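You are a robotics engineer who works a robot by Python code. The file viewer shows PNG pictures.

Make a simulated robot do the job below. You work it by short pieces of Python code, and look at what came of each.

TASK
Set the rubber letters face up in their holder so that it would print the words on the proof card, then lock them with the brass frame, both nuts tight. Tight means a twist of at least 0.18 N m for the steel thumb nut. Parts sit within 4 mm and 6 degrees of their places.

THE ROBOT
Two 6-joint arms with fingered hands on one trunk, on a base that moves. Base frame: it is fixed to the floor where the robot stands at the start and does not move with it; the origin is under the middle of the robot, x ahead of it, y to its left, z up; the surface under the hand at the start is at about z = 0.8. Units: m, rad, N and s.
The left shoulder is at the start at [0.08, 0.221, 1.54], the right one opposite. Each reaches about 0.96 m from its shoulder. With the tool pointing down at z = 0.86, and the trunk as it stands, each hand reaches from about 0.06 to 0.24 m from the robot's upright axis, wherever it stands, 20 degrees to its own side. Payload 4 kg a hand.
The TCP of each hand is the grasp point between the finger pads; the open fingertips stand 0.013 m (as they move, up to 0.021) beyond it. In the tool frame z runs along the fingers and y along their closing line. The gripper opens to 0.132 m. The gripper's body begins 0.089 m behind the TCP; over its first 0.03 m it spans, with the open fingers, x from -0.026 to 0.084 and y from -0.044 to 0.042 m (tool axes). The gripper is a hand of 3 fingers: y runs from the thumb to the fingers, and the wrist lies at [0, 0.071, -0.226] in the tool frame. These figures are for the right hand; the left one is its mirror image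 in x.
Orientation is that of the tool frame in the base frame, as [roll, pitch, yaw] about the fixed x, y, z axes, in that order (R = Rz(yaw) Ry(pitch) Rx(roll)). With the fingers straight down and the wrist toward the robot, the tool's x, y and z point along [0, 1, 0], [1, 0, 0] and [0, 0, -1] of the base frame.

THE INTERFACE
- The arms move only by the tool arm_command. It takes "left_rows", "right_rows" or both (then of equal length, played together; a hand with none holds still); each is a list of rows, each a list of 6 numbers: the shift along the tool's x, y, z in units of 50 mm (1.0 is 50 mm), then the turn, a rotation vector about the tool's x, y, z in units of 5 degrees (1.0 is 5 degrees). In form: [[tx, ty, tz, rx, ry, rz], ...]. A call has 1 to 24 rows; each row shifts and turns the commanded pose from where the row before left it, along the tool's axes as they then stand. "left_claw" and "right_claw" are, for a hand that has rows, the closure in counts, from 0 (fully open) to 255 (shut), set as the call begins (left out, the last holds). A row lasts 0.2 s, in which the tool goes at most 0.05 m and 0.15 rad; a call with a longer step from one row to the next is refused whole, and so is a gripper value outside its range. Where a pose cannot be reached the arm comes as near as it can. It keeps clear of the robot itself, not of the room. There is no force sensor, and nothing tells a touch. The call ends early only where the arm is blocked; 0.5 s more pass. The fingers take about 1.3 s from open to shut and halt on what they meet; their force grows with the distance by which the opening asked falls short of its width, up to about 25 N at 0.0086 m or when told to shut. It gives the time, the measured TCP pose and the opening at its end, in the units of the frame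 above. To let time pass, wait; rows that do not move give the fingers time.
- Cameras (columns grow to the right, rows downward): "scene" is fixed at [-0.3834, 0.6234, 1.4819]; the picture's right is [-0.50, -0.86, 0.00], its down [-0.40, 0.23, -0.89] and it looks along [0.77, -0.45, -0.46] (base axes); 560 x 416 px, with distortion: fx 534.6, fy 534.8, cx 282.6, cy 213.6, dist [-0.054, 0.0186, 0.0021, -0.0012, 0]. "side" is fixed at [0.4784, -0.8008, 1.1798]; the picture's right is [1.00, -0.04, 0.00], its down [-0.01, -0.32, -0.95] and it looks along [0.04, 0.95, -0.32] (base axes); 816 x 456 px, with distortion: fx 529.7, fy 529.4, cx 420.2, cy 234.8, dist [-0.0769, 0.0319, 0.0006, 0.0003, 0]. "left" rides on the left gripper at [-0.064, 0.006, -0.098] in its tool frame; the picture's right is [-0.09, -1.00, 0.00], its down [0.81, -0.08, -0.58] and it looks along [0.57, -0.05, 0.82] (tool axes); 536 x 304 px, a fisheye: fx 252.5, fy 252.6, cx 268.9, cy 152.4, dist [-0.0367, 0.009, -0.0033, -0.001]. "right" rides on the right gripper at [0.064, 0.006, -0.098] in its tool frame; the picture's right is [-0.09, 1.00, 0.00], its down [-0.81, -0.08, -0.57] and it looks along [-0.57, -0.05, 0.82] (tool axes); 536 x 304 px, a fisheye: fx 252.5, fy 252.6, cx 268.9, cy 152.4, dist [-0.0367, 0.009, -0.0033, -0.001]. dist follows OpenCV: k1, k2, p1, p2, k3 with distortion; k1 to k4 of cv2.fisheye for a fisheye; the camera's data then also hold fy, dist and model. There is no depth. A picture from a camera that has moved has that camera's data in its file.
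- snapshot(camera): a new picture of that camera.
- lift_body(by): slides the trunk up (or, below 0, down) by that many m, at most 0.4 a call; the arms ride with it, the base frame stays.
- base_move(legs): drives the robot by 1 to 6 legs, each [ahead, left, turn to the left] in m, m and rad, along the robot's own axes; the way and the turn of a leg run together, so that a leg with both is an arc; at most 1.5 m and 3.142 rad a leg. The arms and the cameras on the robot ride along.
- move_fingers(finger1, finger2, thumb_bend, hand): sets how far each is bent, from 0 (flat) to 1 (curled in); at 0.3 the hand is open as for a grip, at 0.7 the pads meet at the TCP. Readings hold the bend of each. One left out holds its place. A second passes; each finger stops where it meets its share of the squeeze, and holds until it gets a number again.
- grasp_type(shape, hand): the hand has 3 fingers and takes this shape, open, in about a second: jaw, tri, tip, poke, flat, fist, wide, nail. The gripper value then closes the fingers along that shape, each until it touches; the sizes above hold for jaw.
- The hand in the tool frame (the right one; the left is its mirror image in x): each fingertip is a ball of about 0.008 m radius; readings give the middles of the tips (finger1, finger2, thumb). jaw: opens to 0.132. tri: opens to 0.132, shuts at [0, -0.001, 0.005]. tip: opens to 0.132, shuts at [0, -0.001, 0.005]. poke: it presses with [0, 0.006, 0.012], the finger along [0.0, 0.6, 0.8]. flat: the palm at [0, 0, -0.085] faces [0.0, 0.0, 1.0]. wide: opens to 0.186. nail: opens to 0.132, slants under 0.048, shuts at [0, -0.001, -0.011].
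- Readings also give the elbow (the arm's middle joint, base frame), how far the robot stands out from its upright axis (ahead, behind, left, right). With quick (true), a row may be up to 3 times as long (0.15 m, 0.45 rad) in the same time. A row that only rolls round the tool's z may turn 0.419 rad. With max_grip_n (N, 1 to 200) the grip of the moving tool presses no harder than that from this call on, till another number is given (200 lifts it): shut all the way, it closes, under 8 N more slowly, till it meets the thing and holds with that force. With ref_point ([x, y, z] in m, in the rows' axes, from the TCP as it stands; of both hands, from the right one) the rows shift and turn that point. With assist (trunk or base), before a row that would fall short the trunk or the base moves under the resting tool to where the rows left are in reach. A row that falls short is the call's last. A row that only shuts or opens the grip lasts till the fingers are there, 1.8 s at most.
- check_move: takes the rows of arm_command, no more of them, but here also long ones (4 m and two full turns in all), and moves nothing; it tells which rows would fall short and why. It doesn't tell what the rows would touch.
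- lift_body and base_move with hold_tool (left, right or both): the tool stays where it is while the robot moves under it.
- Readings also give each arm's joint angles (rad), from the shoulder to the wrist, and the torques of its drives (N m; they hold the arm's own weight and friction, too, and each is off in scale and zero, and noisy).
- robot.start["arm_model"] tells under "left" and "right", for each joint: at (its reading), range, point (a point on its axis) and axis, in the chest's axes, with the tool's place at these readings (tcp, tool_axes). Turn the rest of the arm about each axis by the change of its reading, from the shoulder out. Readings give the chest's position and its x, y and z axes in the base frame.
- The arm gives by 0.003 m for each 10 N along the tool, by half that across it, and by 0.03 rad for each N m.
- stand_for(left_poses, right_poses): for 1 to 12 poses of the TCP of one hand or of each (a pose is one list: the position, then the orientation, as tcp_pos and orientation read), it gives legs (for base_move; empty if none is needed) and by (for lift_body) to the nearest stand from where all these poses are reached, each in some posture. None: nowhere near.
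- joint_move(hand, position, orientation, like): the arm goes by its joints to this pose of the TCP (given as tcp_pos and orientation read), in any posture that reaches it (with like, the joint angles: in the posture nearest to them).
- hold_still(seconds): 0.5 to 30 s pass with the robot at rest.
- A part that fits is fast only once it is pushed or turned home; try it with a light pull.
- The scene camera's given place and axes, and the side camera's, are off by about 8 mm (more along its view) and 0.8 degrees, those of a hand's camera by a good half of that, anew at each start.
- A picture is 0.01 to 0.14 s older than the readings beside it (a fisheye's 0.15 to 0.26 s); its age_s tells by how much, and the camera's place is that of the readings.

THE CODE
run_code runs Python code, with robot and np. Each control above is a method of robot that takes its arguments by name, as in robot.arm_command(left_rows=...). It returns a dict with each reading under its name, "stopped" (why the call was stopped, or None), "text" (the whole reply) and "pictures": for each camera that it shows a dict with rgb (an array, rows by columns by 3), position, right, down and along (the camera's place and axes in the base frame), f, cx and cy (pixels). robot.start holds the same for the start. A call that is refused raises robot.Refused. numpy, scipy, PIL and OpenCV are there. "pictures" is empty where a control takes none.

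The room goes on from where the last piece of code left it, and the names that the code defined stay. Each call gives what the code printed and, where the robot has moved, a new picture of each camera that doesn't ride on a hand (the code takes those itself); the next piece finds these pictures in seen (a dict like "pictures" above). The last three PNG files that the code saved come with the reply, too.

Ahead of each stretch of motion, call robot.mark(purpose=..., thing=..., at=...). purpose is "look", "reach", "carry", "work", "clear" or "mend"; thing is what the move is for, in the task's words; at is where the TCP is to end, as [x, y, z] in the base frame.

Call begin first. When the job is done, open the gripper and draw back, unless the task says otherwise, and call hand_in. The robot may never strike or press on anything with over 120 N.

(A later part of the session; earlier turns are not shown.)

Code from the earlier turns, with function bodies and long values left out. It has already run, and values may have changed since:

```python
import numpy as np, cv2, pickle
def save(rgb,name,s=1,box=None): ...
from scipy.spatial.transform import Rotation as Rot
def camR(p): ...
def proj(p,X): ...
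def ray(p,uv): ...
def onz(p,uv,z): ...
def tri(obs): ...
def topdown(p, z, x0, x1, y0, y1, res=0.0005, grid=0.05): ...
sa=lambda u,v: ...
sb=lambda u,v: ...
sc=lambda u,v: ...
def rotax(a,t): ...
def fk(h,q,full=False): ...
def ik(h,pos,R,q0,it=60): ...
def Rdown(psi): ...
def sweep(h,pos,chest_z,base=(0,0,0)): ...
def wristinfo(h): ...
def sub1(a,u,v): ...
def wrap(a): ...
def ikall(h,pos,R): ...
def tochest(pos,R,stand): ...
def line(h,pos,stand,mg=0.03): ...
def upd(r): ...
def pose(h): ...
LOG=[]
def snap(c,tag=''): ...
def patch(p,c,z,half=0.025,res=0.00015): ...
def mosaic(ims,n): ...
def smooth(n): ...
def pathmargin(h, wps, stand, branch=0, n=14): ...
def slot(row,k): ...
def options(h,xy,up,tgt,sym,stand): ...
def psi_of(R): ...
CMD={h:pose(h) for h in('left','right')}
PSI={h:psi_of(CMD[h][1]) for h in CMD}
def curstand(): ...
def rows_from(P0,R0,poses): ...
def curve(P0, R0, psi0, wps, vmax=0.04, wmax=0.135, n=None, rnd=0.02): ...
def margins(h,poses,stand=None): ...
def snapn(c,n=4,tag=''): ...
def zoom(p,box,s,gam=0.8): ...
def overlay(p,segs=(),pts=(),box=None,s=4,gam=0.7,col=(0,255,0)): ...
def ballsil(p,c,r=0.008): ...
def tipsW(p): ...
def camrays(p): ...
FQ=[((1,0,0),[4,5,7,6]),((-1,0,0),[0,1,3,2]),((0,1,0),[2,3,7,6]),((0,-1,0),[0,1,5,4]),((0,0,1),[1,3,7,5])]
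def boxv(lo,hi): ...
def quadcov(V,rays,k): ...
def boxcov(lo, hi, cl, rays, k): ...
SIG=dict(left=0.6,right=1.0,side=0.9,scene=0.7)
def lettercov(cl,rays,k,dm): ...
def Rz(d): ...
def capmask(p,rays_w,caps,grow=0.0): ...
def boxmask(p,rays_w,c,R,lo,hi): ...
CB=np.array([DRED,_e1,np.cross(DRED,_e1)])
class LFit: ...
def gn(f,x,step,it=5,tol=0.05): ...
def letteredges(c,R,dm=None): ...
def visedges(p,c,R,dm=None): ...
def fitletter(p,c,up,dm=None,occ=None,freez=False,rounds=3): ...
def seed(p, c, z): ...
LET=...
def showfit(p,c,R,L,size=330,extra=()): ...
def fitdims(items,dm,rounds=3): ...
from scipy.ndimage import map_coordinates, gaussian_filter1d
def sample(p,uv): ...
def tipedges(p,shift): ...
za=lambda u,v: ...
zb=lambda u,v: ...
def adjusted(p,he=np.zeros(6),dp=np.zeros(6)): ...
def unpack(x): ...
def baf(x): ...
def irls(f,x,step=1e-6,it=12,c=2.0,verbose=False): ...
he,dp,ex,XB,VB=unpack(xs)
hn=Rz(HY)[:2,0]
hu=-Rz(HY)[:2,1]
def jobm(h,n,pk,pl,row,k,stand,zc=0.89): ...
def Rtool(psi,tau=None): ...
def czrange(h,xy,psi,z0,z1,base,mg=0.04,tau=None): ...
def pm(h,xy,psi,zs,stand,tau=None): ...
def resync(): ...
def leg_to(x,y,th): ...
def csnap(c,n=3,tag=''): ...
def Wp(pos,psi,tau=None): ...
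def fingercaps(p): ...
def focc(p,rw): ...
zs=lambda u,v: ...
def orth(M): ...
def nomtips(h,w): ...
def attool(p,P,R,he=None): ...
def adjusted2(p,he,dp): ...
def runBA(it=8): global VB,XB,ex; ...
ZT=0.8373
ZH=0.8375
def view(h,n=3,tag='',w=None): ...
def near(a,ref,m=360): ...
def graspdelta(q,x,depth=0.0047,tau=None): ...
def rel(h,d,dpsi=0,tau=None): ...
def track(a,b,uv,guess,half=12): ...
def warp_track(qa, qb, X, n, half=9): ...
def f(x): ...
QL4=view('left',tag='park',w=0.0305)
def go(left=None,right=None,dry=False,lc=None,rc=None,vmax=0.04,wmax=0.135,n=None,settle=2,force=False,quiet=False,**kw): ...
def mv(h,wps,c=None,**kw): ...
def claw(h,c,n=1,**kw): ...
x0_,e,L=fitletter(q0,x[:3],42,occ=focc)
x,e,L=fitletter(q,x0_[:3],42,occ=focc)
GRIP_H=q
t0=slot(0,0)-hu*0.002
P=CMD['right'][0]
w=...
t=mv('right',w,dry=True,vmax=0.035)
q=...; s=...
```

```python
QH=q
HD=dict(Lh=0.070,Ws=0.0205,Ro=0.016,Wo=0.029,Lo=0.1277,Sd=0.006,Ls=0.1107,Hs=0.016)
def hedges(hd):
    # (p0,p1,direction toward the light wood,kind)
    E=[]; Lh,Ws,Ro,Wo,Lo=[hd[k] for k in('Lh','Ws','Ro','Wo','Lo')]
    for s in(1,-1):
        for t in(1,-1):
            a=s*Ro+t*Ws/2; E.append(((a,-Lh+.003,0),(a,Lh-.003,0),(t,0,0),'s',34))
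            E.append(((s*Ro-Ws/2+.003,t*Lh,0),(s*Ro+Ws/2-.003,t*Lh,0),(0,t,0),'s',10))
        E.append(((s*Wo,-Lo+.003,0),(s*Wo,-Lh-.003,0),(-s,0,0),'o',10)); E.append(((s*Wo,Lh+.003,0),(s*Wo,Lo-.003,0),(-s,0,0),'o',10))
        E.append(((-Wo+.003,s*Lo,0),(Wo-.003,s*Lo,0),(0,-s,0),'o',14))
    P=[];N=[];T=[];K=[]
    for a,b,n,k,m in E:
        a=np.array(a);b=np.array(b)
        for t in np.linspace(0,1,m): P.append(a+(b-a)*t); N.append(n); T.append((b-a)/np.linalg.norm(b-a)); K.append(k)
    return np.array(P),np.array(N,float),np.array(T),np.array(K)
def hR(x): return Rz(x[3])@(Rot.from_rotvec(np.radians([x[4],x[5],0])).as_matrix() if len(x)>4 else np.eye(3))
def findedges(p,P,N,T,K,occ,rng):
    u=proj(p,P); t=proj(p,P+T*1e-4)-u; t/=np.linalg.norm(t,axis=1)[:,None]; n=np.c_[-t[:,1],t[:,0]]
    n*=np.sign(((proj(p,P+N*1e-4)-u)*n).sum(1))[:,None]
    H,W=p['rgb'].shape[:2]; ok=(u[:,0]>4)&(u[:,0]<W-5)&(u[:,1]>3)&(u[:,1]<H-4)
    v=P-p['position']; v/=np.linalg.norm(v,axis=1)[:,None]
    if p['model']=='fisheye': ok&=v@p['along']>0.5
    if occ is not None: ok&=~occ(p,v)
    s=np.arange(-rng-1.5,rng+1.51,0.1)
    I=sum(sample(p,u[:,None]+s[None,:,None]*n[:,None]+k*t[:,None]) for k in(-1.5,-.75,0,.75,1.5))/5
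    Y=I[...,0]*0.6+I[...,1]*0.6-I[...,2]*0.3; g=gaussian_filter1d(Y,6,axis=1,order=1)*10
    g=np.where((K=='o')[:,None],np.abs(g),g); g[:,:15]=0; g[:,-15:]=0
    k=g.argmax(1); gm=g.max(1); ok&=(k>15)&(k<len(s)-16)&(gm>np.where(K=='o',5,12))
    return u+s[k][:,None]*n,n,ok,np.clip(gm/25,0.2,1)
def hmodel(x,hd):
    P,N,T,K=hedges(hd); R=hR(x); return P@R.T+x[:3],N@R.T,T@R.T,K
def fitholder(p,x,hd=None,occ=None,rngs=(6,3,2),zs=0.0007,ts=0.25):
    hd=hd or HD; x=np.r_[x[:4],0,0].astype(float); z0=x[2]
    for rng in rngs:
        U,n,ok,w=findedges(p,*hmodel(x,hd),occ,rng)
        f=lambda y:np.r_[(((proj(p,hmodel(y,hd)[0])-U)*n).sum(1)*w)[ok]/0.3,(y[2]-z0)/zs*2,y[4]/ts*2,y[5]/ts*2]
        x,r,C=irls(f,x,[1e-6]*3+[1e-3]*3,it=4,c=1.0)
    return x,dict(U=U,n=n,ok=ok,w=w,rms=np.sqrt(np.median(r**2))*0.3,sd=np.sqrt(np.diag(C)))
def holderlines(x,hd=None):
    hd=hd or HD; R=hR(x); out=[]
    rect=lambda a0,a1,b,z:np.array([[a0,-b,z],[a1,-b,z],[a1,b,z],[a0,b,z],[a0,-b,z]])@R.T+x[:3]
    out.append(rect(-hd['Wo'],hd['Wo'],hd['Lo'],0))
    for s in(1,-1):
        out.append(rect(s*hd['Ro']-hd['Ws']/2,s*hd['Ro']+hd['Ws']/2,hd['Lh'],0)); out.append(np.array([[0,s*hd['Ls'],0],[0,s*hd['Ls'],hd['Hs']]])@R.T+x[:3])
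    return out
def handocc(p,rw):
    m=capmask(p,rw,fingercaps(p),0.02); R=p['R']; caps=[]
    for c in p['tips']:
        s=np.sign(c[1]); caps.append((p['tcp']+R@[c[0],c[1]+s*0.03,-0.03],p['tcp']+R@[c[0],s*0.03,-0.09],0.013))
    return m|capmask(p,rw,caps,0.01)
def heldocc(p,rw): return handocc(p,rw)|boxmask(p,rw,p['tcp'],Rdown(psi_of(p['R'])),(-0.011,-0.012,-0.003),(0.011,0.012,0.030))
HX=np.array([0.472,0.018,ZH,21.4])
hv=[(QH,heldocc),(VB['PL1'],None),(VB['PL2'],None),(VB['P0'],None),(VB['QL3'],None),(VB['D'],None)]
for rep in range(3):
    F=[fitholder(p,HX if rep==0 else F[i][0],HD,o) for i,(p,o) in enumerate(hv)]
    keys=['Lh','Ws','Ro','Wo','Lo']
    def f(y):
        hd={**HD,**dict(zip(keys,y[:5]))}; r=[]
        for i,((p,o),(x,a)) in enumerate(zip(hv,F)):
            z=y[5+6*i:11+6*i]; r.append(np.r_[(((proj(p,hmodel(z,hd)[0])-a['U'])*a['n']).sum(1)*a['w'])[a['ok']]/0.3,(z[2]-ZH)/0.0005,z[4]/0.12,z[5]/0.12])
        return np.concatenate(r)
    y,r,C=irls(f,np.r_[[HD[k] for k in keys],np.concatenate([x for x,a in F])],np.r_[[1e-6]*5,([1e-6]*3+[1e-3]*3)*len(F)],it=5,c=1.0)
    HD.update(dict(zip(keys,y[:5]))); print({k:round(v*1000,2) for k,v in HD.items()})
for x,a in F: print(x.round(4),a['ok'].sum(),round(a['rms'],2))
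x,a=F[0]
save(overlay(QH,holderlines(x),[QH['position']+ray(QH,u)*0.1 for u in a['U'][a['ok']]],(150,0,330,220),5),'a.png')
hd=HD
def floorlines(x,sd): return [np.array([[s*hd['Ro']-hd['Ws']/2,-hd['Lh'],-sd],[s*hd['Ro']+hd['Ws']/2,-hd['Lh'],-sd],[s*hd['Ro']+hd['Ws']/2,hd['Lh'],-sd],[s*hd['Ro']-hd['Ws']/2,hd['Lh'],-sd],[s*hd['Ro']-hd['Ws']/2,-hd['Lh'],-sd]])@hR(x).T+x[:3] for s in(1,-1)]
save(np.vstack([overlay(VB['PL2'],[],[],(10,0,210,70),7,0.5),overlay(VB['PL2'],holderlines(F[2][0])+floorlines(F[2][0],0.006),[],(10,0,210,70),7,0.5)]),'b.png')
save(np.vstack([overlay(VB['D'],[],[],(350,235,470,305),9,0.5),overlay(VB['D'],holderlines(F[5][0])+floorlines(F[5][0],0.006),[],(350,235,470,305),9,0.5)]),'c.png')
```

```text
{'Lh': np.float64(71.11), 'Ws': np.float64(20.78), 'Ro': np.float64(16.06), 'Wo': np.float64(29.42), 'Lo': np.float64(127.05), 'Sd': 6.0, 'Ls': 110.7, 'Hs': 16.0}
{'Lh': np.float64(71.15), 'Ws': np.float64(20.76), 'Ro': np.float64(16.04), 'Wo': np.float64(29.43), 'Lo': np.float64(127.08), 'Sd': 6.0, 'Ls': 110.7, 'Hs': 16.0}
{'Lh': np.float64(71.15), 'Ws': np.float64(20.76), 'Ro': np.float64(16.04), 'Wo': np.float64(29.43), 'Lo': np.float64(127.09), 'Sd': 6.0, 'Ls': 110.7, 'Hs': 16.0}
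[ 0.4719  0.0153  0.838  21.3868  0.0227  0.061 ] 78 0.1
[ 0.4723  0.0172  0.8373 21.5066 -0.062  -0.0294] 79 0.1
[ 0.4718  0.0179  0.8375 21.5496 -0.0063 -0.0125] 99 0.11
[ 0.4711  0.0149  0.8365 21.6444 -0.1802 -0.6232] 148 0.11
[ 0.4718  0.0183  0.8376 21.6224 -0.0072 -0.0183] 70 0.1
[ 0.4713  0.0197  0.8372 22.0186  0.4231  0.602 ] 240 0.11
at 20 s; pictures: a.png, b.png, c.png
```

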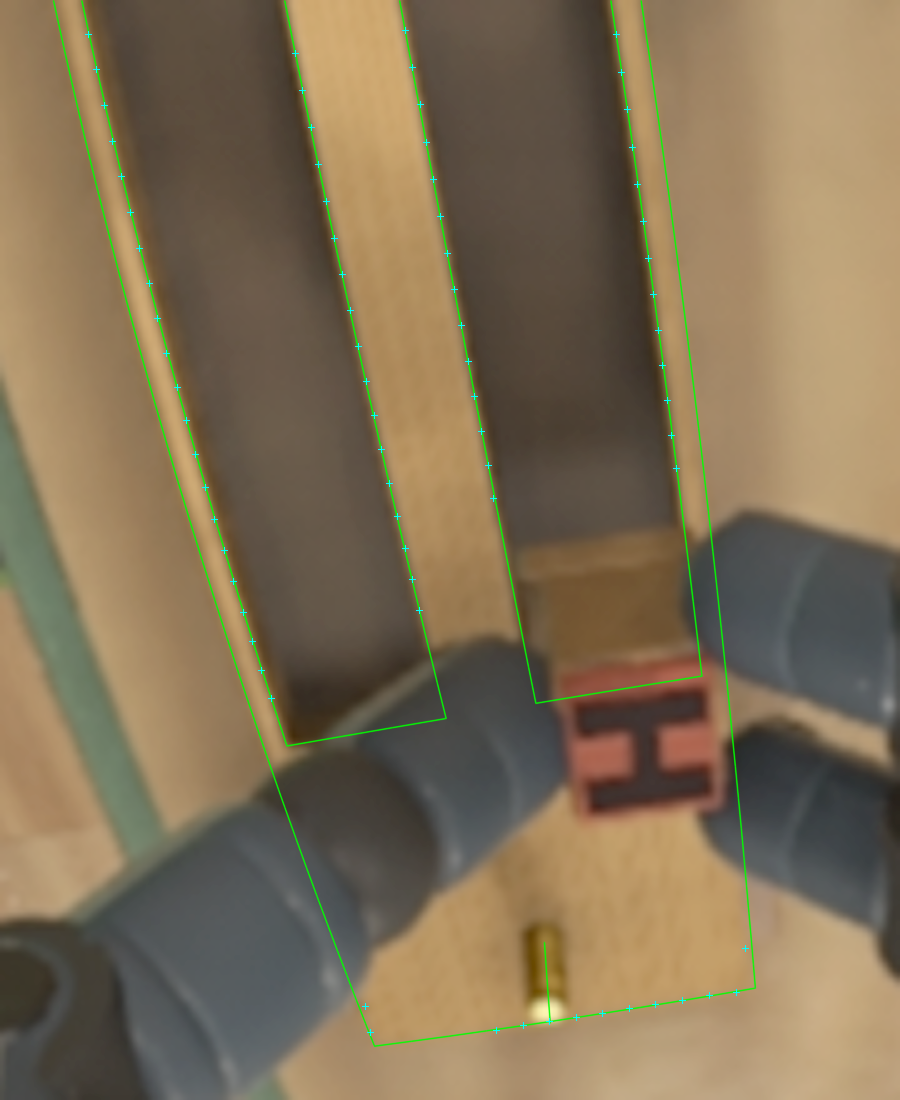

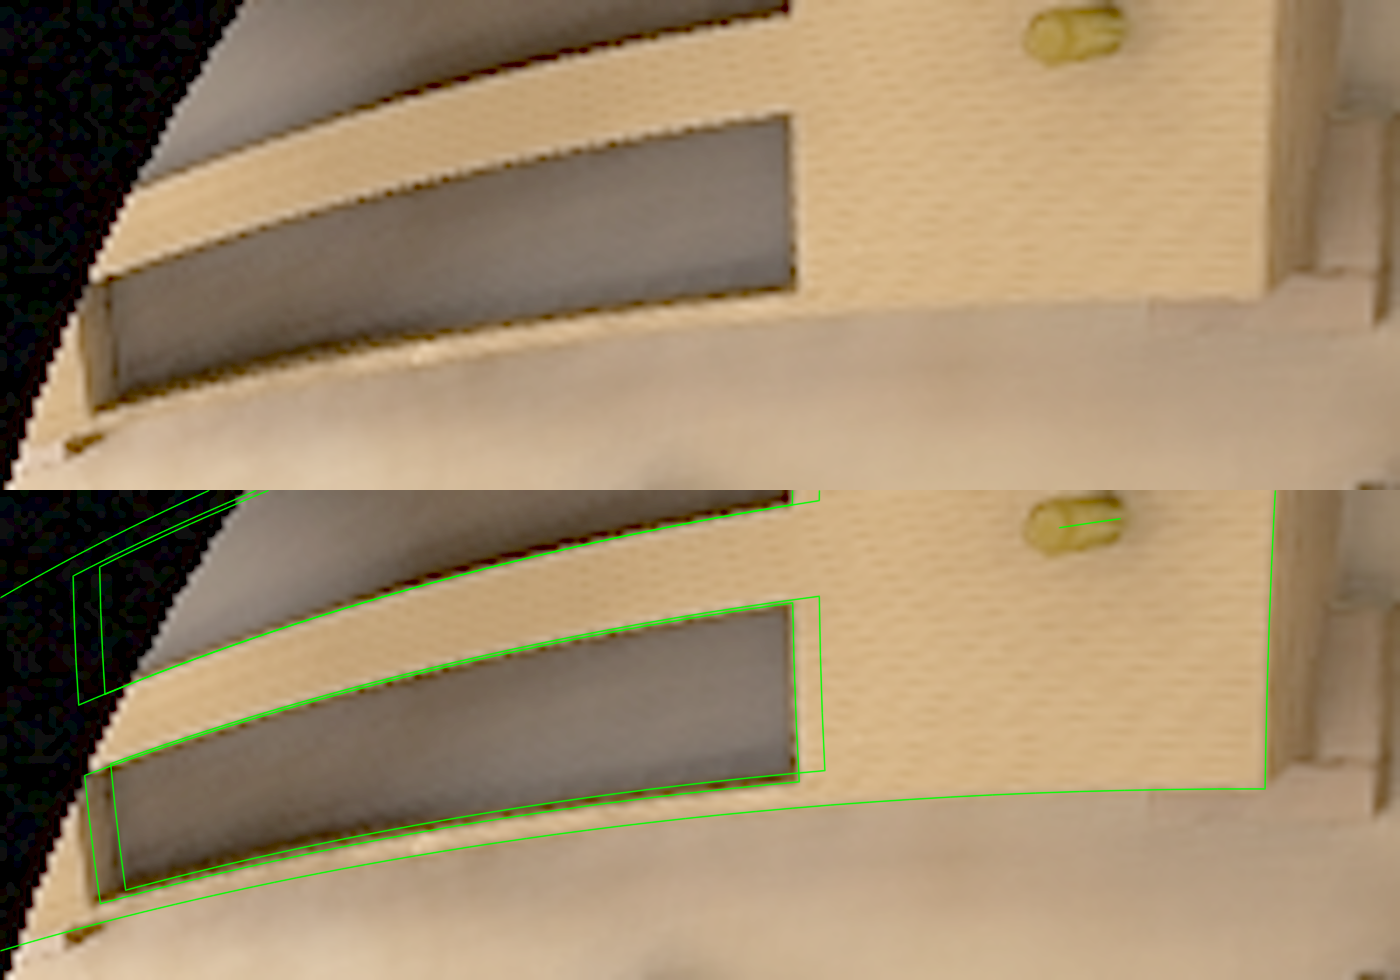

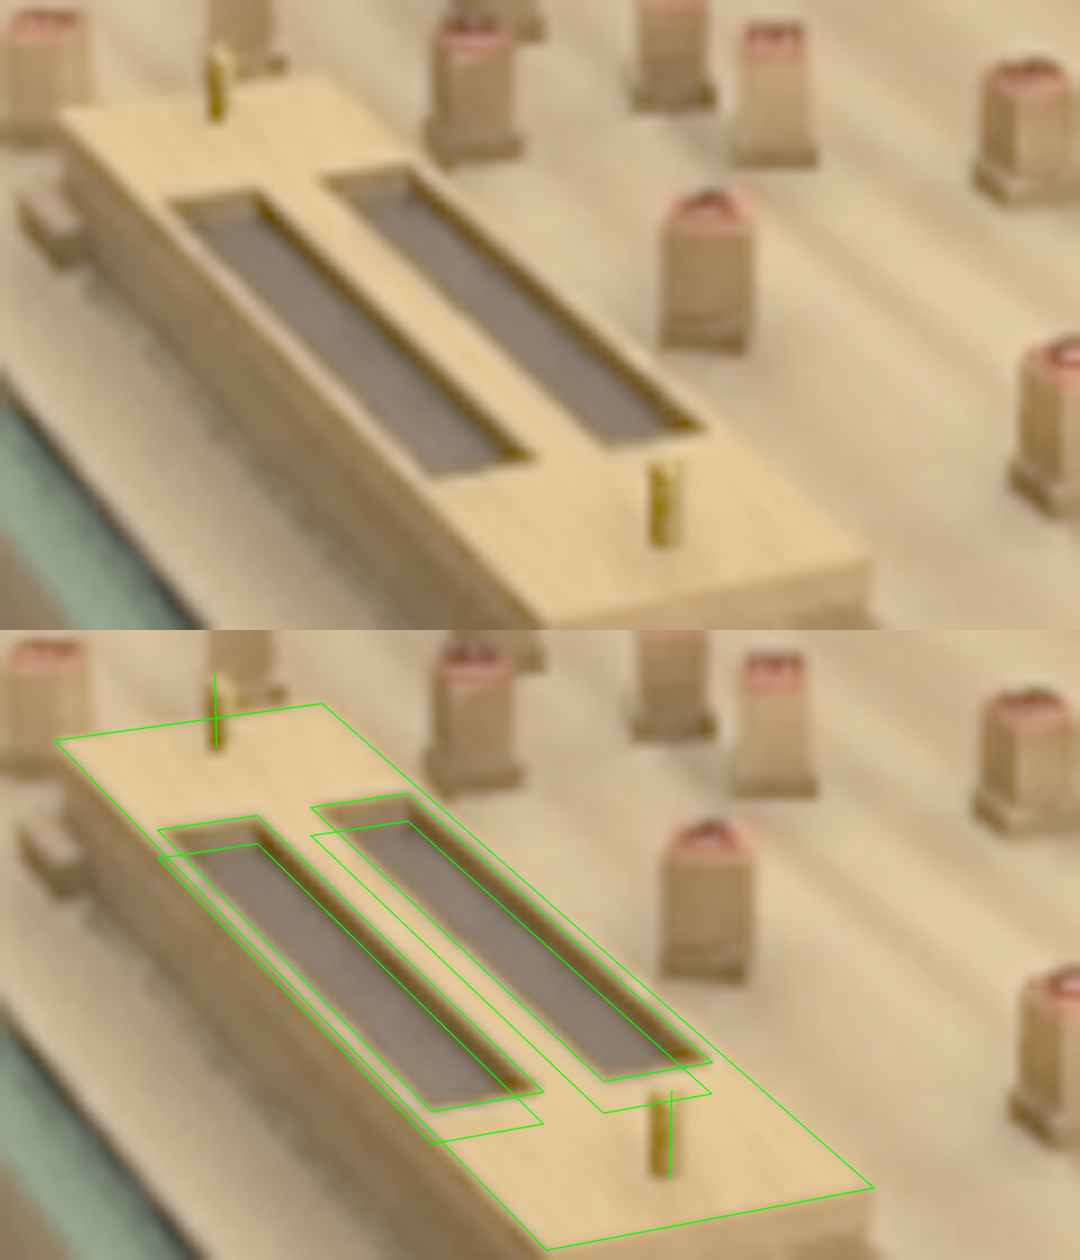

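```python
DIM=dict(D=0.0143,W=0.017,H=0.026,F=0.0188,Fh=0.006,ia=0.0003,ib=0.0005,pt=0.0012)
def lettercov(cl,rays,k,dm):
    # origin: middle of the pad's top
    D,W,H,F,Fh,ia,ib,pt=[dm[x] for x in('D','W','H','F','Fh','ia','ib','pt')]
    C=np.zeros((8,len(rays))); C[0]=1
    def put(cov,lab):
        a=cov.sum(0); C[:]*=(1-a)
        for c,l in zip(cov,lab): C[l]+=c
    put(boxcov((-F/2,-W/2,-H-pt),(F/2,W/2,-H-pt+Fh),cl,rays,k),[1,1,3,3,4])
    b=boxcov((-D/2,-W/2,-H-pt+Fh),(D/2,W/2,-pt),cl,rays,k)
    side=b[2]+b[3]; fs=C[3].copy()
    put(b,[2,2,3,3,6])
    leak=np.minimum(C[4],4*side*(1-side)*4*fs*(1-fs)); C[4]-=leak; C[3]+=leak
    pad=boxcov((-D/2+ia,-W/2+ib,-pt),(D/2-ia,W/2-ib,0),cl,rays,k); a=pad.sum(0)
    take=np.minimum(C[6],a); C[6]-=take; rest=a-take; tot=C.sum(0)+1e-9; C*=np.clip(1-rest/tot,0,1)
    C[7]+=pad[:4].sum(0); C[5]+=pad[4]
    return C
class LFit:
    def __init__(s,p,c,R,dm,occ=None,band=4,extra=None):
        s.p=p; V=np.r_[boxv((-dm['F']/2,-dm['W']/2,-dm['H']-dm['pt']),(dm['F']/2,dm['W']/2,0))]@R.T+c
        uv=proj(p,V); H,W=p['rgb'].shape[:2]
        b=np.r_[np.floor(uv.min(0))-band-1,np.ceil(uv.max(0))+band+2].astype(int); b=np.clip(b,0,[W,H,W,H]); s.box=b
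        s.sh=(b[3]-b[1],b[2]-b[0]); rw=camrays(p)[b[1]:b[3],b[0]:b[2]].reshape(-1,3)@camR(p)
        s.k=p['f']/SIG[p['cam']]
        cl=R.T@(p['position']-c); C=lettercov(cl,rw@R,s.k,dm)
        m=cv2.dilate((C[0]<0.5).reshape(s.sh).astype(np.uint8),cv2.getStructuringElement(cv2.MORPH_ELLIPSE,(2*band+1,2*band+1))).ravel()>0
        im=np.asarray(p.get('avg',p['rgb']),np.float32)[b[1]:b[3],b[0]:b[2]].reshape(-1,3)
        m&=im.sum(1)>25
        if occ is not None: m&=~occ(p,rw)
        s.m=m; s.rw=rw[m]; s.I=im[m]@CB.T
        g=boxcov((-0.0056,-0.0072,0),(0.0056,0.0072,0.001),cl,s.rw@R,s.k).sum(0)
        s.w=np.ones((m.sum(),3)); s.w[:,0]=0.6*(g<0.03)+0.01; s.w0=s.w.copy()
        v,u=np.divmod(np.nonzero(m)[0],s.sh[1]); s.u=u/s.sh[1]-.5; s.v=v/s.sh[0]-.5
        gu,gv=np.meshgrid(np.linspace(-.5,.5,4),np.linspace(-.5,.5,4))
        B=np.exp(-((s.u[:,None]-gu.ravel())**2+(s.v[:,None]-gv.ravel())**2)/(2*0.2**2)); s.B=B/B.sum(1)[:,None]
        s.E=np.zeros((len(s.u),0)) if extra is None else extra(p,s.rw,s.k)
    def res(s,c,R,dm,full=False):
        C=lettercov(R.T@(s.p['position']-c),s.rw@R,s.k,dm)
        A=np.c_[C[0],C[1],C[2],C[3],C[4]+C[6],C[5]+0.7*C[7],C[6],C[7],C[0][:,None]*s.B,(C[2:4]*s.u).T,(C[2:4]*s.v).T,C[0][:,None]*s.E]
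        reg=np.diag([1e-4]*6+[0.5,0.5]+[0.15]*16+[0.3]*4+[0.02]*s.E.shape[1]); M=np.zeros_like(s.I)
        for ch in range(3):
            Aw=A*s.w[:,ch:ch+1]; M[:,ch]=A@np.linalg.solve(Aw.T@Aw+reg,Aw.T@(s.I[:,ch]*s.w[:,ch]))
        if full: return M
        return ((s.I-M)*s.w).ravel()
    def reweight(s,c,R,dm):
        e=np.linalg.norm((s.I-s.res(c,R,dm,True))*s.w0,axis=1); s.w=s.w0/np.sqrt(1+(e/8)**2)[:,None]
def letteredges(c,R,dm=None):
    dm=dm or DIM; out=[]; z0=-dm['H']-dm['pt']
    for lo,hi in (((-dm['D']/2,-dm['W']/2,z0+dm['Fh']),(dm['D']/2,dm['W']/2,-dm['pt'])),((-dm['F']/2,-dm['W']/2,z0),(dm['F']/2,dm['W']/2,z0+dm['Fh']))):
        V=boxv(lo,hi)@R.T+c
        for n,ix in FQ: out.append((R@np.array(n),V[ix+ix[:1]]))
    return out
def focc(p,rw): return capmask(p,rw,fingercaps(p),0.006)
DK=['D','W','H','F','Fh','ia','ib','pt']
def fitdims(items,dm,rounds=3):
    dm=dict(dm); X=[np.array(x) for p,x,o in items]; nd=len(DK)
    for k in range(rounds):
        Ls=[]
        for i,(p,_,o) in enumerate(items):
            X[i],e,L=fitletter(p,X[i][:3],X[i][3],dm,o,rounds=2); Ls.append(L)
        for it in range(3):
            Hs=np.eye(nd)*3; g=np.zeros(nd); st=[]
            for L,x in zip(Ls,X):
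                r=L.res(x[:3],Rz(x[3]),dm); Jp=[];Jd=[]
                for j,s in((0,5e-5),(1,5e-5),(3,0.3)):
                    y=x.copy(); y[j]+=s; Jp.append(L.res(y[:3],Rz(y[3]),dm)-r)
                for kk in DK: Jd.append(L.res(x[:3],Rz(x[3]),{**dm,kk:dm[kk]+5e-5})-r)
                Jp=np.array(Jp).T; Jd=np.array(Jd).T; Pi=np.linalg.pinv(Jp); Jr=Jd-Jp@(Pi@Jd); Hs+=Jr.T@Jr; g+=Jr.T@r; st.append((Pi@r,Pi@Jd))
            d=-np.linalg.solve(Hs,g)
            for kk,v in zip(DK,d): dm[kk]+=v*5e-5
            for x,(a,b) in zip(X,st): x[[0,1,3]]+=-(a+b@d)*np.array([5e-5,5e-5,0.3])
        print({k:round(float(v)*1000,2) for k,v in dm.items()},np.sqrt(np.mean(np.concatenate([L.res(x[:3],Rz(x[3]),dm) for L,x in zip(Ls,X)])**2)).round(3))
    return dm,X,Ls
qH2=[p for p in LOG if p['tag']=='atH2'][0]['view']
L_=lambda n:np.r_[LET[n][:2],ZT+0.0004,LET[n][2]]
itR=[(qH2,np.r_[0.583,-0.2753,ZT+.0004,42],focc),(qH2,np.r_[0.606,-0.318,ZT+.0004,54],focc),(VB['Q13'],L_('M1'),focc),(VB['Q13'],L_('S'),focc),(VB['Q16'],L_('H1b'),focc),(QH,L_('O'),focc),(VB['PR1'],L_('D1'),focc),(VB['PR1'],L_('H1')*0+[*XB['H1'][:2],ZT+.0004,44],focc)]
dmR,XR,LsR=fitdims(itR,DIM,3)
itL=[(VB['PL1'],L_(n),None) for n in['R','F','A1','A2','H2','E3']]+[(VB['PL2'],L_(n),None) for n in['R','F','A1']]+[(QL4,L_(n),None) for n in['R','F']]
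dmL,XL,LsL=fitdims(itL,DIM,3)
ims=[]
for L,x,d_ in [(LsR[0],XR[0],dmR),(LsR[1],XR[1],dmR),(LsR[2],XR[2],dmR),(LsL[1],XL[1],dmL),(LsL[7],XL[7],dmL),(LsL[9],XL[9],dmL)]:
    M=L.res(x[:3],Rz(x[3]),d_,True)
    for A in (L.I@CB,M@CB):
        im=np.zeros((L.sh[0]*L.sh[1],3)); im[L.m]=A; ims.append(cv2.resize(np.clip(im*1.2,0,255).astype(np.uint8).reshape(*L.sh,3),None,fx=6,fy=6,interpolation=cv2.INTER_NEAREST))
save(mosaic(ims,4),'b.png')
```

```text
{'D': 14.54, 'W': 17.16, 'H': 25.69, 'F': 18.53, 'Fh': 6.46, 'ia': 0.5, 'ib': 0.79, 'pt': 2.12} 2.347
{'D': 14.61, 'W': 17.2, 'H': 25.67, 'F': 18.4, 'Fh': 6.63, 'ia': 0.54, 'ib': 0.85, 'pt': 2.28} 2.352
{'D': 14.64, 'W': 17.21, 'H': 25.68, 'F': 18.34, 'Fh': 6.69, 'ia': 0.55, 'ib': 0.86, 'pt': 2.32} 2.355
{'D': 14.44, 'W': 17.26, 'H': 25.84, 'F': 18.7, 'Fh': 6.49, 'ia': 0.51, 'ib': 0.77, 'pt': 2.06} 2.893
{'D': 14.51, 'W': 17.36, 'H': 25.82, 'F': 18.66, 'Fh': 6.67, 'ia': 0.6, 'ib': 0.82, 'pt': 2.32} 2.892
{'D': 14.56, 'W': 17.4, 'H': 25.83, 'F': 18.65, 'Fh': 6.78, 'ia': 0.65, 'ib': 0.83, 'pt': 2.41} 2.89
at 20 s; pictures: b.png
```

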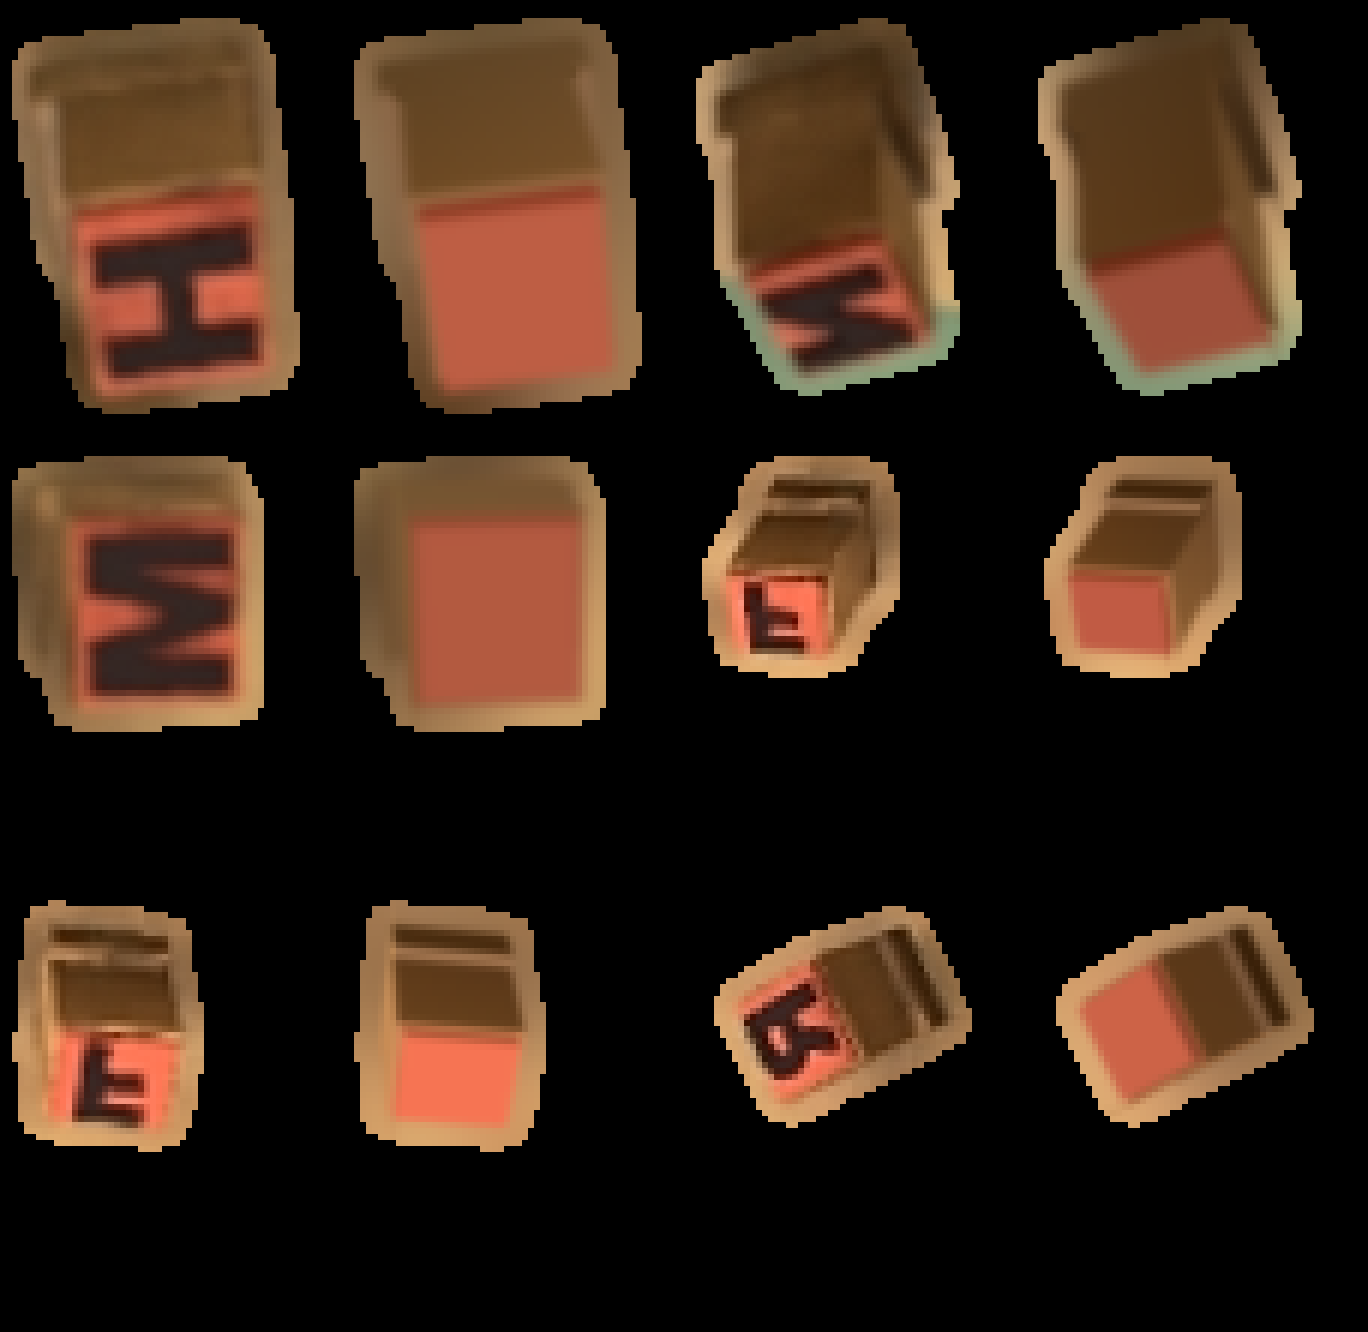

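```python
DIM=dict(D=0.0145,W=0.01725,H=0.0258,F=0.0186,Fh=0.0066,ia=0.00055,ib=0.0008,pt=0.0023)
ZP=ZT+0.0004; LH=DIM['H']+DIM['pt']; HD['Sd']=0.0062
PLACED={}
def hlocal(hx,X): return hR(hx).T@(np.asarray(X)-hx[:3])
def hworld(hx,a,b,z=0): return hR(hx)@np.array([a,b,z])+hx[:3]
PITCH=0.0177
def slotab(row,k): return (HD['Ro'] if row==0 else -HD['Ro']),(k-3.5)*PITCH
def placedpose(hx,key):
    a,b,yaw=PLACED[key]; return hworld(hx,a,b,LH-HD['Sd']),hR(hx)@Rz(yaw)
def bgextra(hx,skip=None):
    def f(p,rw,k):
        R=hR(hx); cl=R.T@(p['position']-hx[:3]); rl=rw@R; hd=HD
        rect=lambda a0,a1,b,z:quadcov(np.array([[a0,-b,z],[a1,-b,z],[a1,b,z],[a0,b,z]])-cl,rl,k)
        op=sum(rect(s*hd['Ro']-hd['Ws']/2,s*hd['Ro']+hd['Ws']/2,hd['Lh'],0) for s in(1,-1))
        fl=sum(rect(s*hd['Ro']-hd['Ws']/2,s*hd['Ro']+hd['Ws']/2,hd['Lh'],-hd['Sd']) for s in(1,-1))
        return np.c_[op,op*fl,rect(-hd['Wo'],hd['Wo'],hd['Lo'],0)]
    return f
def placedocc(hx,grow=0.0012,skip=(),only=None):
    def f(p,rw):
        m=np.zeros(len(rw),bool)
        for key in PLACED:
            if key in skip or (only is not None and not only(key)): continue
            c,R=placedpose(hx,key); g=grow
            m|=boxmask(p,rw,c,R,(-0.0073-g,-0.0086-g,-0.022),(0.0073+g,0.0086+g,0.001+g))|boxmask(p,rw,c,R,(-0.0093-g,-0.0086-g,-0.0225),(0.0093+g,0.0086+g,-0.0213))
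        return m
    return f
def lR(x): return Rz(x[3])@Rot.from_rotvec(np.radians([x[4],x[5],0])).as_matrix()
def fit6(p,x,occ,extra=None,zs=0.0003,ts=(1.5,2.5),rounds=3):
    x=np.r_[x,0,0][:6].astype(float); x0=x.copy()
    for k in range(rounds):
        L=LFit(p,x[:3],lR(x),DIM,occ,4,extra)
        if k==0: L.k/=1.4
        else: L.reweight(x[:3],lR(x),DIM)
        f=lambda y:np.r_[L.res(y[:3],lR(y),DIM),14*(y[2]-x0[2])/zs,14*(y[4]-x0[4])/ts[0],14*(y[5]-x0[5])/ts[1]]
        x,r,J=gn(f,x,[5e-5,5e-5,5e-5,0.3,0.3,0.3])
    return x,np.sqrt(np.mean(r**2)),L
def pose6(c,R):
    yaw=np.degrees(np.arctan2(R[1,0],R[0,0])); v=np.degrees(Rot.from_matrix(Rz(yaw).T@R).as_rotvec()); return np.r_[c,yaw+v[2],v[0],v[1]]
def intool(q,x): return q['R'].T@(x[:3]-q['tcp']),q['R'].T@lR(x)
def fromtool(q,g): return pose6(q['tcp']+q['R']@g[0],q['R']@g[1])
def relholder(hx,x):
    R=hR(hx).T@lR(x); top=hlocal(hx,x[:3]); foot=top-R[:,2]*LH; yaw=near(np.degrees(np.arctan2(R[1,0],R[0,0])),0,180)
    return dict(top=top,foot=foot,yaw=yaw,lean=np.degrees(R[:2,2]))
def pr(d): return {k:(np.round(v*1000,2).tolist() if k in('top','foot') else np.round(v,1).tolist()) for k,v in d.items()}
xg,e,L=fit6(GRIP_H,[0.58485,-0.27516,ZP,45],focc); print('at grip',xg,e,psi_of(GRIP_H['R'])); G=intool(GRIP_H,xg); print(G[0])
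ims=[showfit(GRIP_H,xg[:3],lR(xg),L,600)]
HXq,a=fitholder(QH,np.r_[HX[:2],ZH,HX[3]],occ=heldocc); print(HXq,a['sd'])
x1=fromtool(QH,G); print('pred',pr(relholder(HXq,x1)))
x2,e,L=fit6(QH,x1,focc,bgextra(HXq)); print('fit ',pr(relholder(HXq,x2)),e)
ims.append(showfit(QH,x2[:3],lR(x2),L,600,holderlines(HXq)))
save(mosaic(ims,2),'a.png'); print(slotab(0,0))
```

```text
at grip [ 0.58533603 -0.27511602  0.83779087 40.7521582   0.04509252  2.66945768] 2.267475178989292 41.75787443978863
[-0.00057934  0.00168682 -0.00005658]
[ 0.47191231  0.01539892  0.83803195 21.38026803  0.01303907  0.06138909] [0.0001411  0.0003585  0.00015138 0.06308306 0.12005462 0.13339618]
pred {'top': [17.22, -55.09, 36.46], 'foot': [16.06, -55.05, 8.38], 'yaw': -3.8, 'lean': [2.4, -0.1]}
fit  {'top': [17.25, -55.12, 36.43], 'foot': [15.52, -55.22, 8.39], 'yaw': -3.8, 'lean': [3.5, 0.2]} 2.2444984375514774
(np.float64(0.0160419389986951), -0.061950000000000005)
at 20 s; pictures: a.png
```

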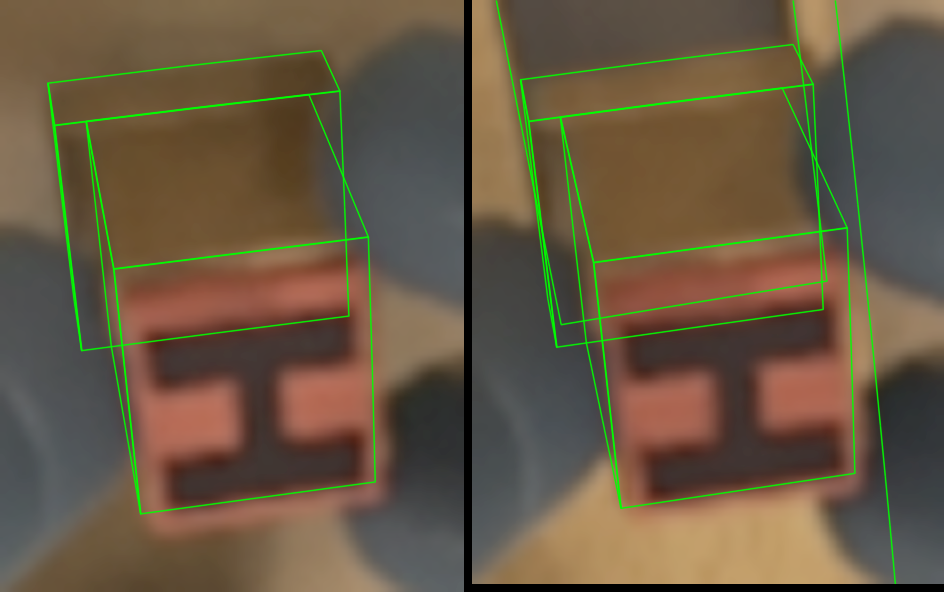

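```python
GP=np.array([0,0.0013,0.0047])
def wp_of(h,P,R):
    psi=near(psi_of(R),PSI[h]); return (np.array(P),psi,Rot.from_matrix(Rdown(psi).T@R).as_rotvec())
def placewp(h,q,hx,x,a,b,z,lean=(0,0)):
    # hand pose that puts the held letter's foot at (a,b,z) of the holder, upright
    Rl=lR(x); Rh=hR(hx); flip=(Rh.T@Rl)[0,0]<0
    Rd=Rh@Rot.from_rotvec(np.radians([-lean[1],lean[0],0])).as_matrix()@(Rz(180) if flip else np.eye(3)); dR=Rd@Rl.T
    foot=x[:3]-Rl[:,2]*LH; P=hworld(hx,a,b,z)+dR@(q['tcp']-foot)
    return wp_of(h,q['cmd'][0]+P-q['tcp'],dR@q['cmdR'])
_view=view
def view(h,n=3,tag='',w=None):
    q=_view(h,n,tag,w); q['cmdR']=CMD[h][1].copy(); return q
QH['cmdR']=CMD['right'][1].copy()
xm=x2.copy(); xm[4:]=(x1[4:]+2*x2[4:])/3
a0,b0=slotab(0,0)
w=placewp('right',QH,HXq,xm,a0,b0+0.0015,0.002); print(w,np.degrees(w[2]))
robot.mark(purpose='carry',thing='rubber letter H into the far slot',at=w[0].round(4).tolist())
mv('right',[w],n=2,settle=3)
def look_held(h,G,tag='',show=True):
    global HXq
    q=view(h,3,tag,w=0.011)
    hx,a=fitholder(q,np.r_[HXq[:2],ZH+0.0003,HXq[3]],occ=lambda p,rw:heldocc(p,rw)|placedocc(HXq)(p,rw),rngs=(6,2.5))
    hx,a=fitholder(q,np.r_[hx[:2],ZH+0.0003,hx[3]],occ=lambda p,rw:heldocc(p,rw)|placedocc(hx)(p,rw),rngs=(2,))
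    x1=fromtool(q,G); dcam=np.linalg.norm(q['position'][:2]-x1[:2])
    front=lambda key:True
    x,e,L=fit6(q,x1,lambda p,rw:focc(p,rw),bgextra(hx)); HXq=hx
    print('holder',hx.round(4),a['ok'].sum(),(a['sd'][:3]*1000).round(2)); print('pred',pr(relholder(hx,x1))); print('fit ',pr(relholder(hx,x)),round(e,2))
    if show: save(np.hstack([overlay(q,[],[],(215,60,335,190),6,0.7),overlay(q,visedges(q,x[:3],lR(x))+holderlines(hx),[],(215,60,335,190),6,0.7)]),'a.png')
    return q,hx,x
G=intool(QH,xm)
q,hx,x=look_held('right',G,'mouthH')
```

```text
(array([ 0.50829797, -0.03521128,  0.86757581]), np.float64(22.212029691792765), array([-0.14197728,  0.00461022, -0.00032782])) [-8.13469865  0.26414586 -0.01878295]
right t 20.9 at [ 0.5071 -0.0334  0.8688] err mm [-1.2  1.8  1.2] deg [-0.03  0.14  0.05] w 0.0107 cz 1.5763
holder [ 0.4722  0.0169  0.8375 21.4176  0.0221  0.032 ] 78 [0.14 0.33 0.14]
pred {'top': [15.87, -60.13, 30.96], 'foot': [15.77, -60.07, 2.86], 'yaw': -0.1, 'lean': [0.2, -0.1]}
fit  {'top': [15.66, -60.05, 30.95], 'foot': [15.9, -60.09, 2.85], 'yaw': 0.7, 'lean': [-0.5, 0.1]} 2.43
at 21 s; pictures: scene, side, a.png
```

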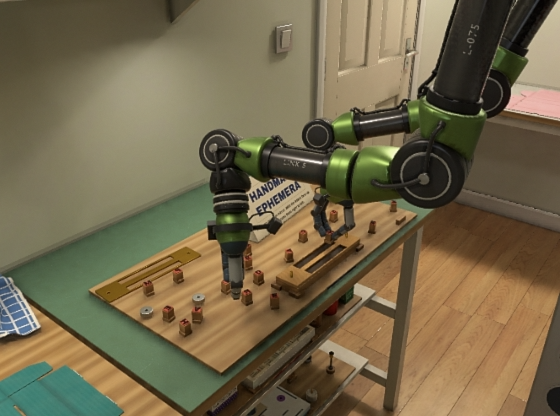

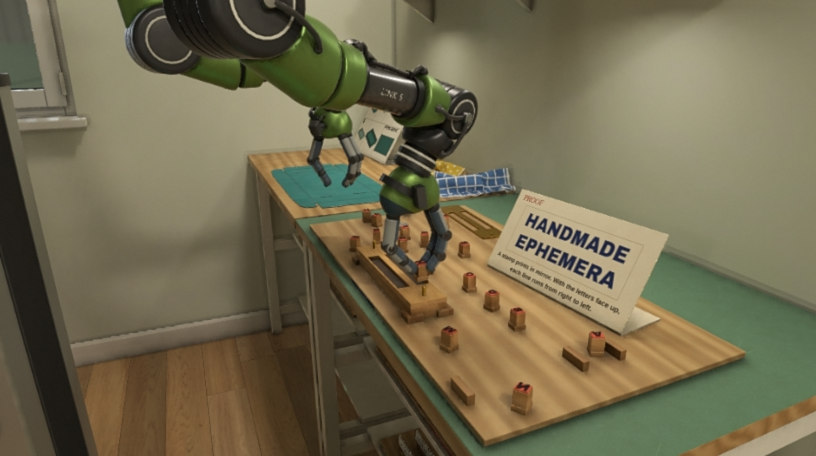

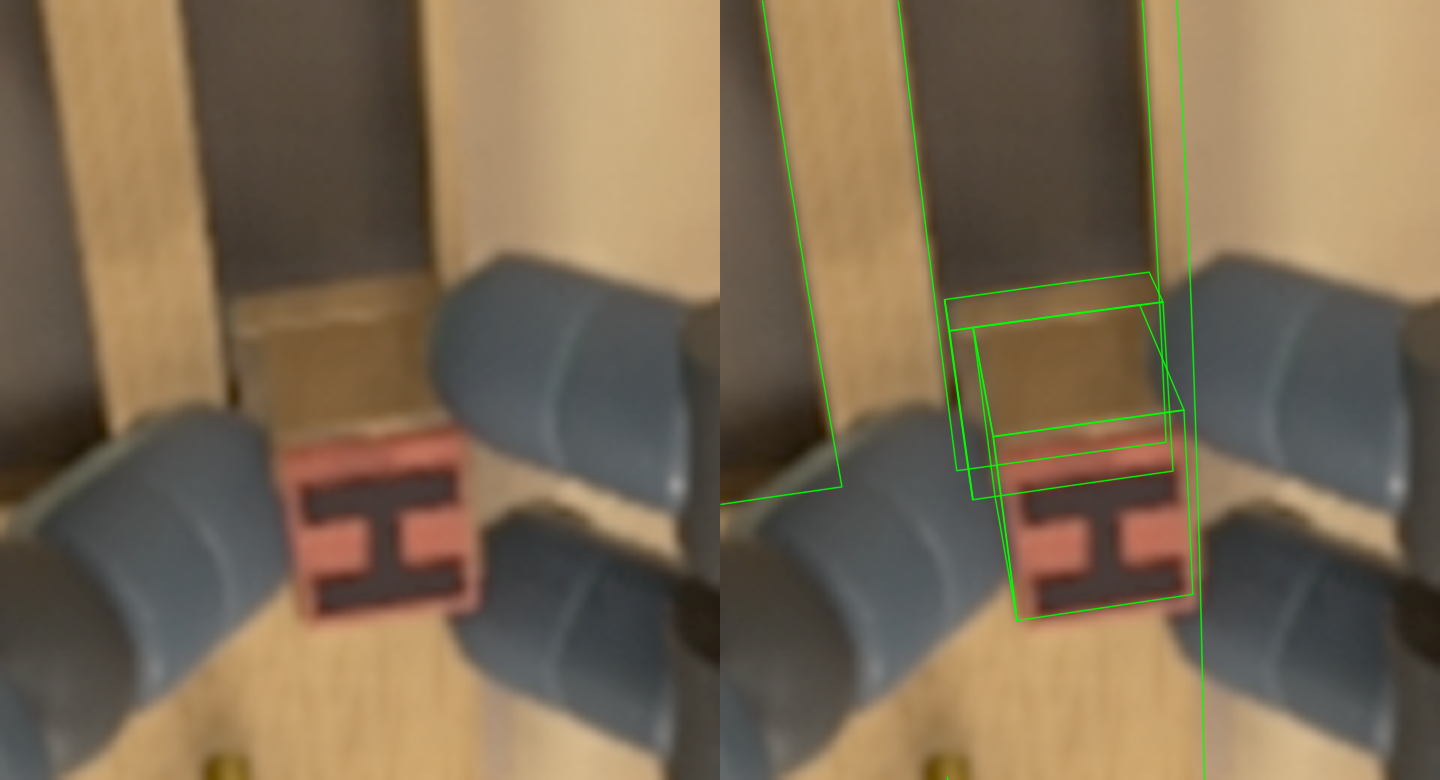

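```python
w=[placewp('right',q,hx,x,a0,b0+0.0015,-0.003),placewp('right',q,hx,x,a0,b0,-0.0057)]
mv('right',w,n=3,settle=3)
q,hx,x=look_held('right',intool(q,x),'inH')
s=snap('side'); save(zoom(s,(350,220,490,330),8),'c.png')
```

```text
right t 22.2 at [ 0.5069 -0.0355  0.8609] err mm [-2.4  1.3  1.9] deg [ 0.08 -0.42  0.31] w 0.0108 cz 1.5763
holder [ 0.4713  0.0165  0.8385 21.4238  0.0081  0.0314] 70 [0.19 0.48 0.13]
pred {'top': [15.61, -61.96, 21.72], 'foot': [15.75, -61.98, -6.38], 'yaw': 0.1, 'lean': [-0.3, 0.0]}
fit  {'top': [15.77, -61.96, 21.69], 'foot': [15.49, -62.07, -6.41], 'yaw': -1.1, 'lean': [0.6, 0.2]} 2.22
at 22 s; pictures: scene, side, a.png, c.png
```

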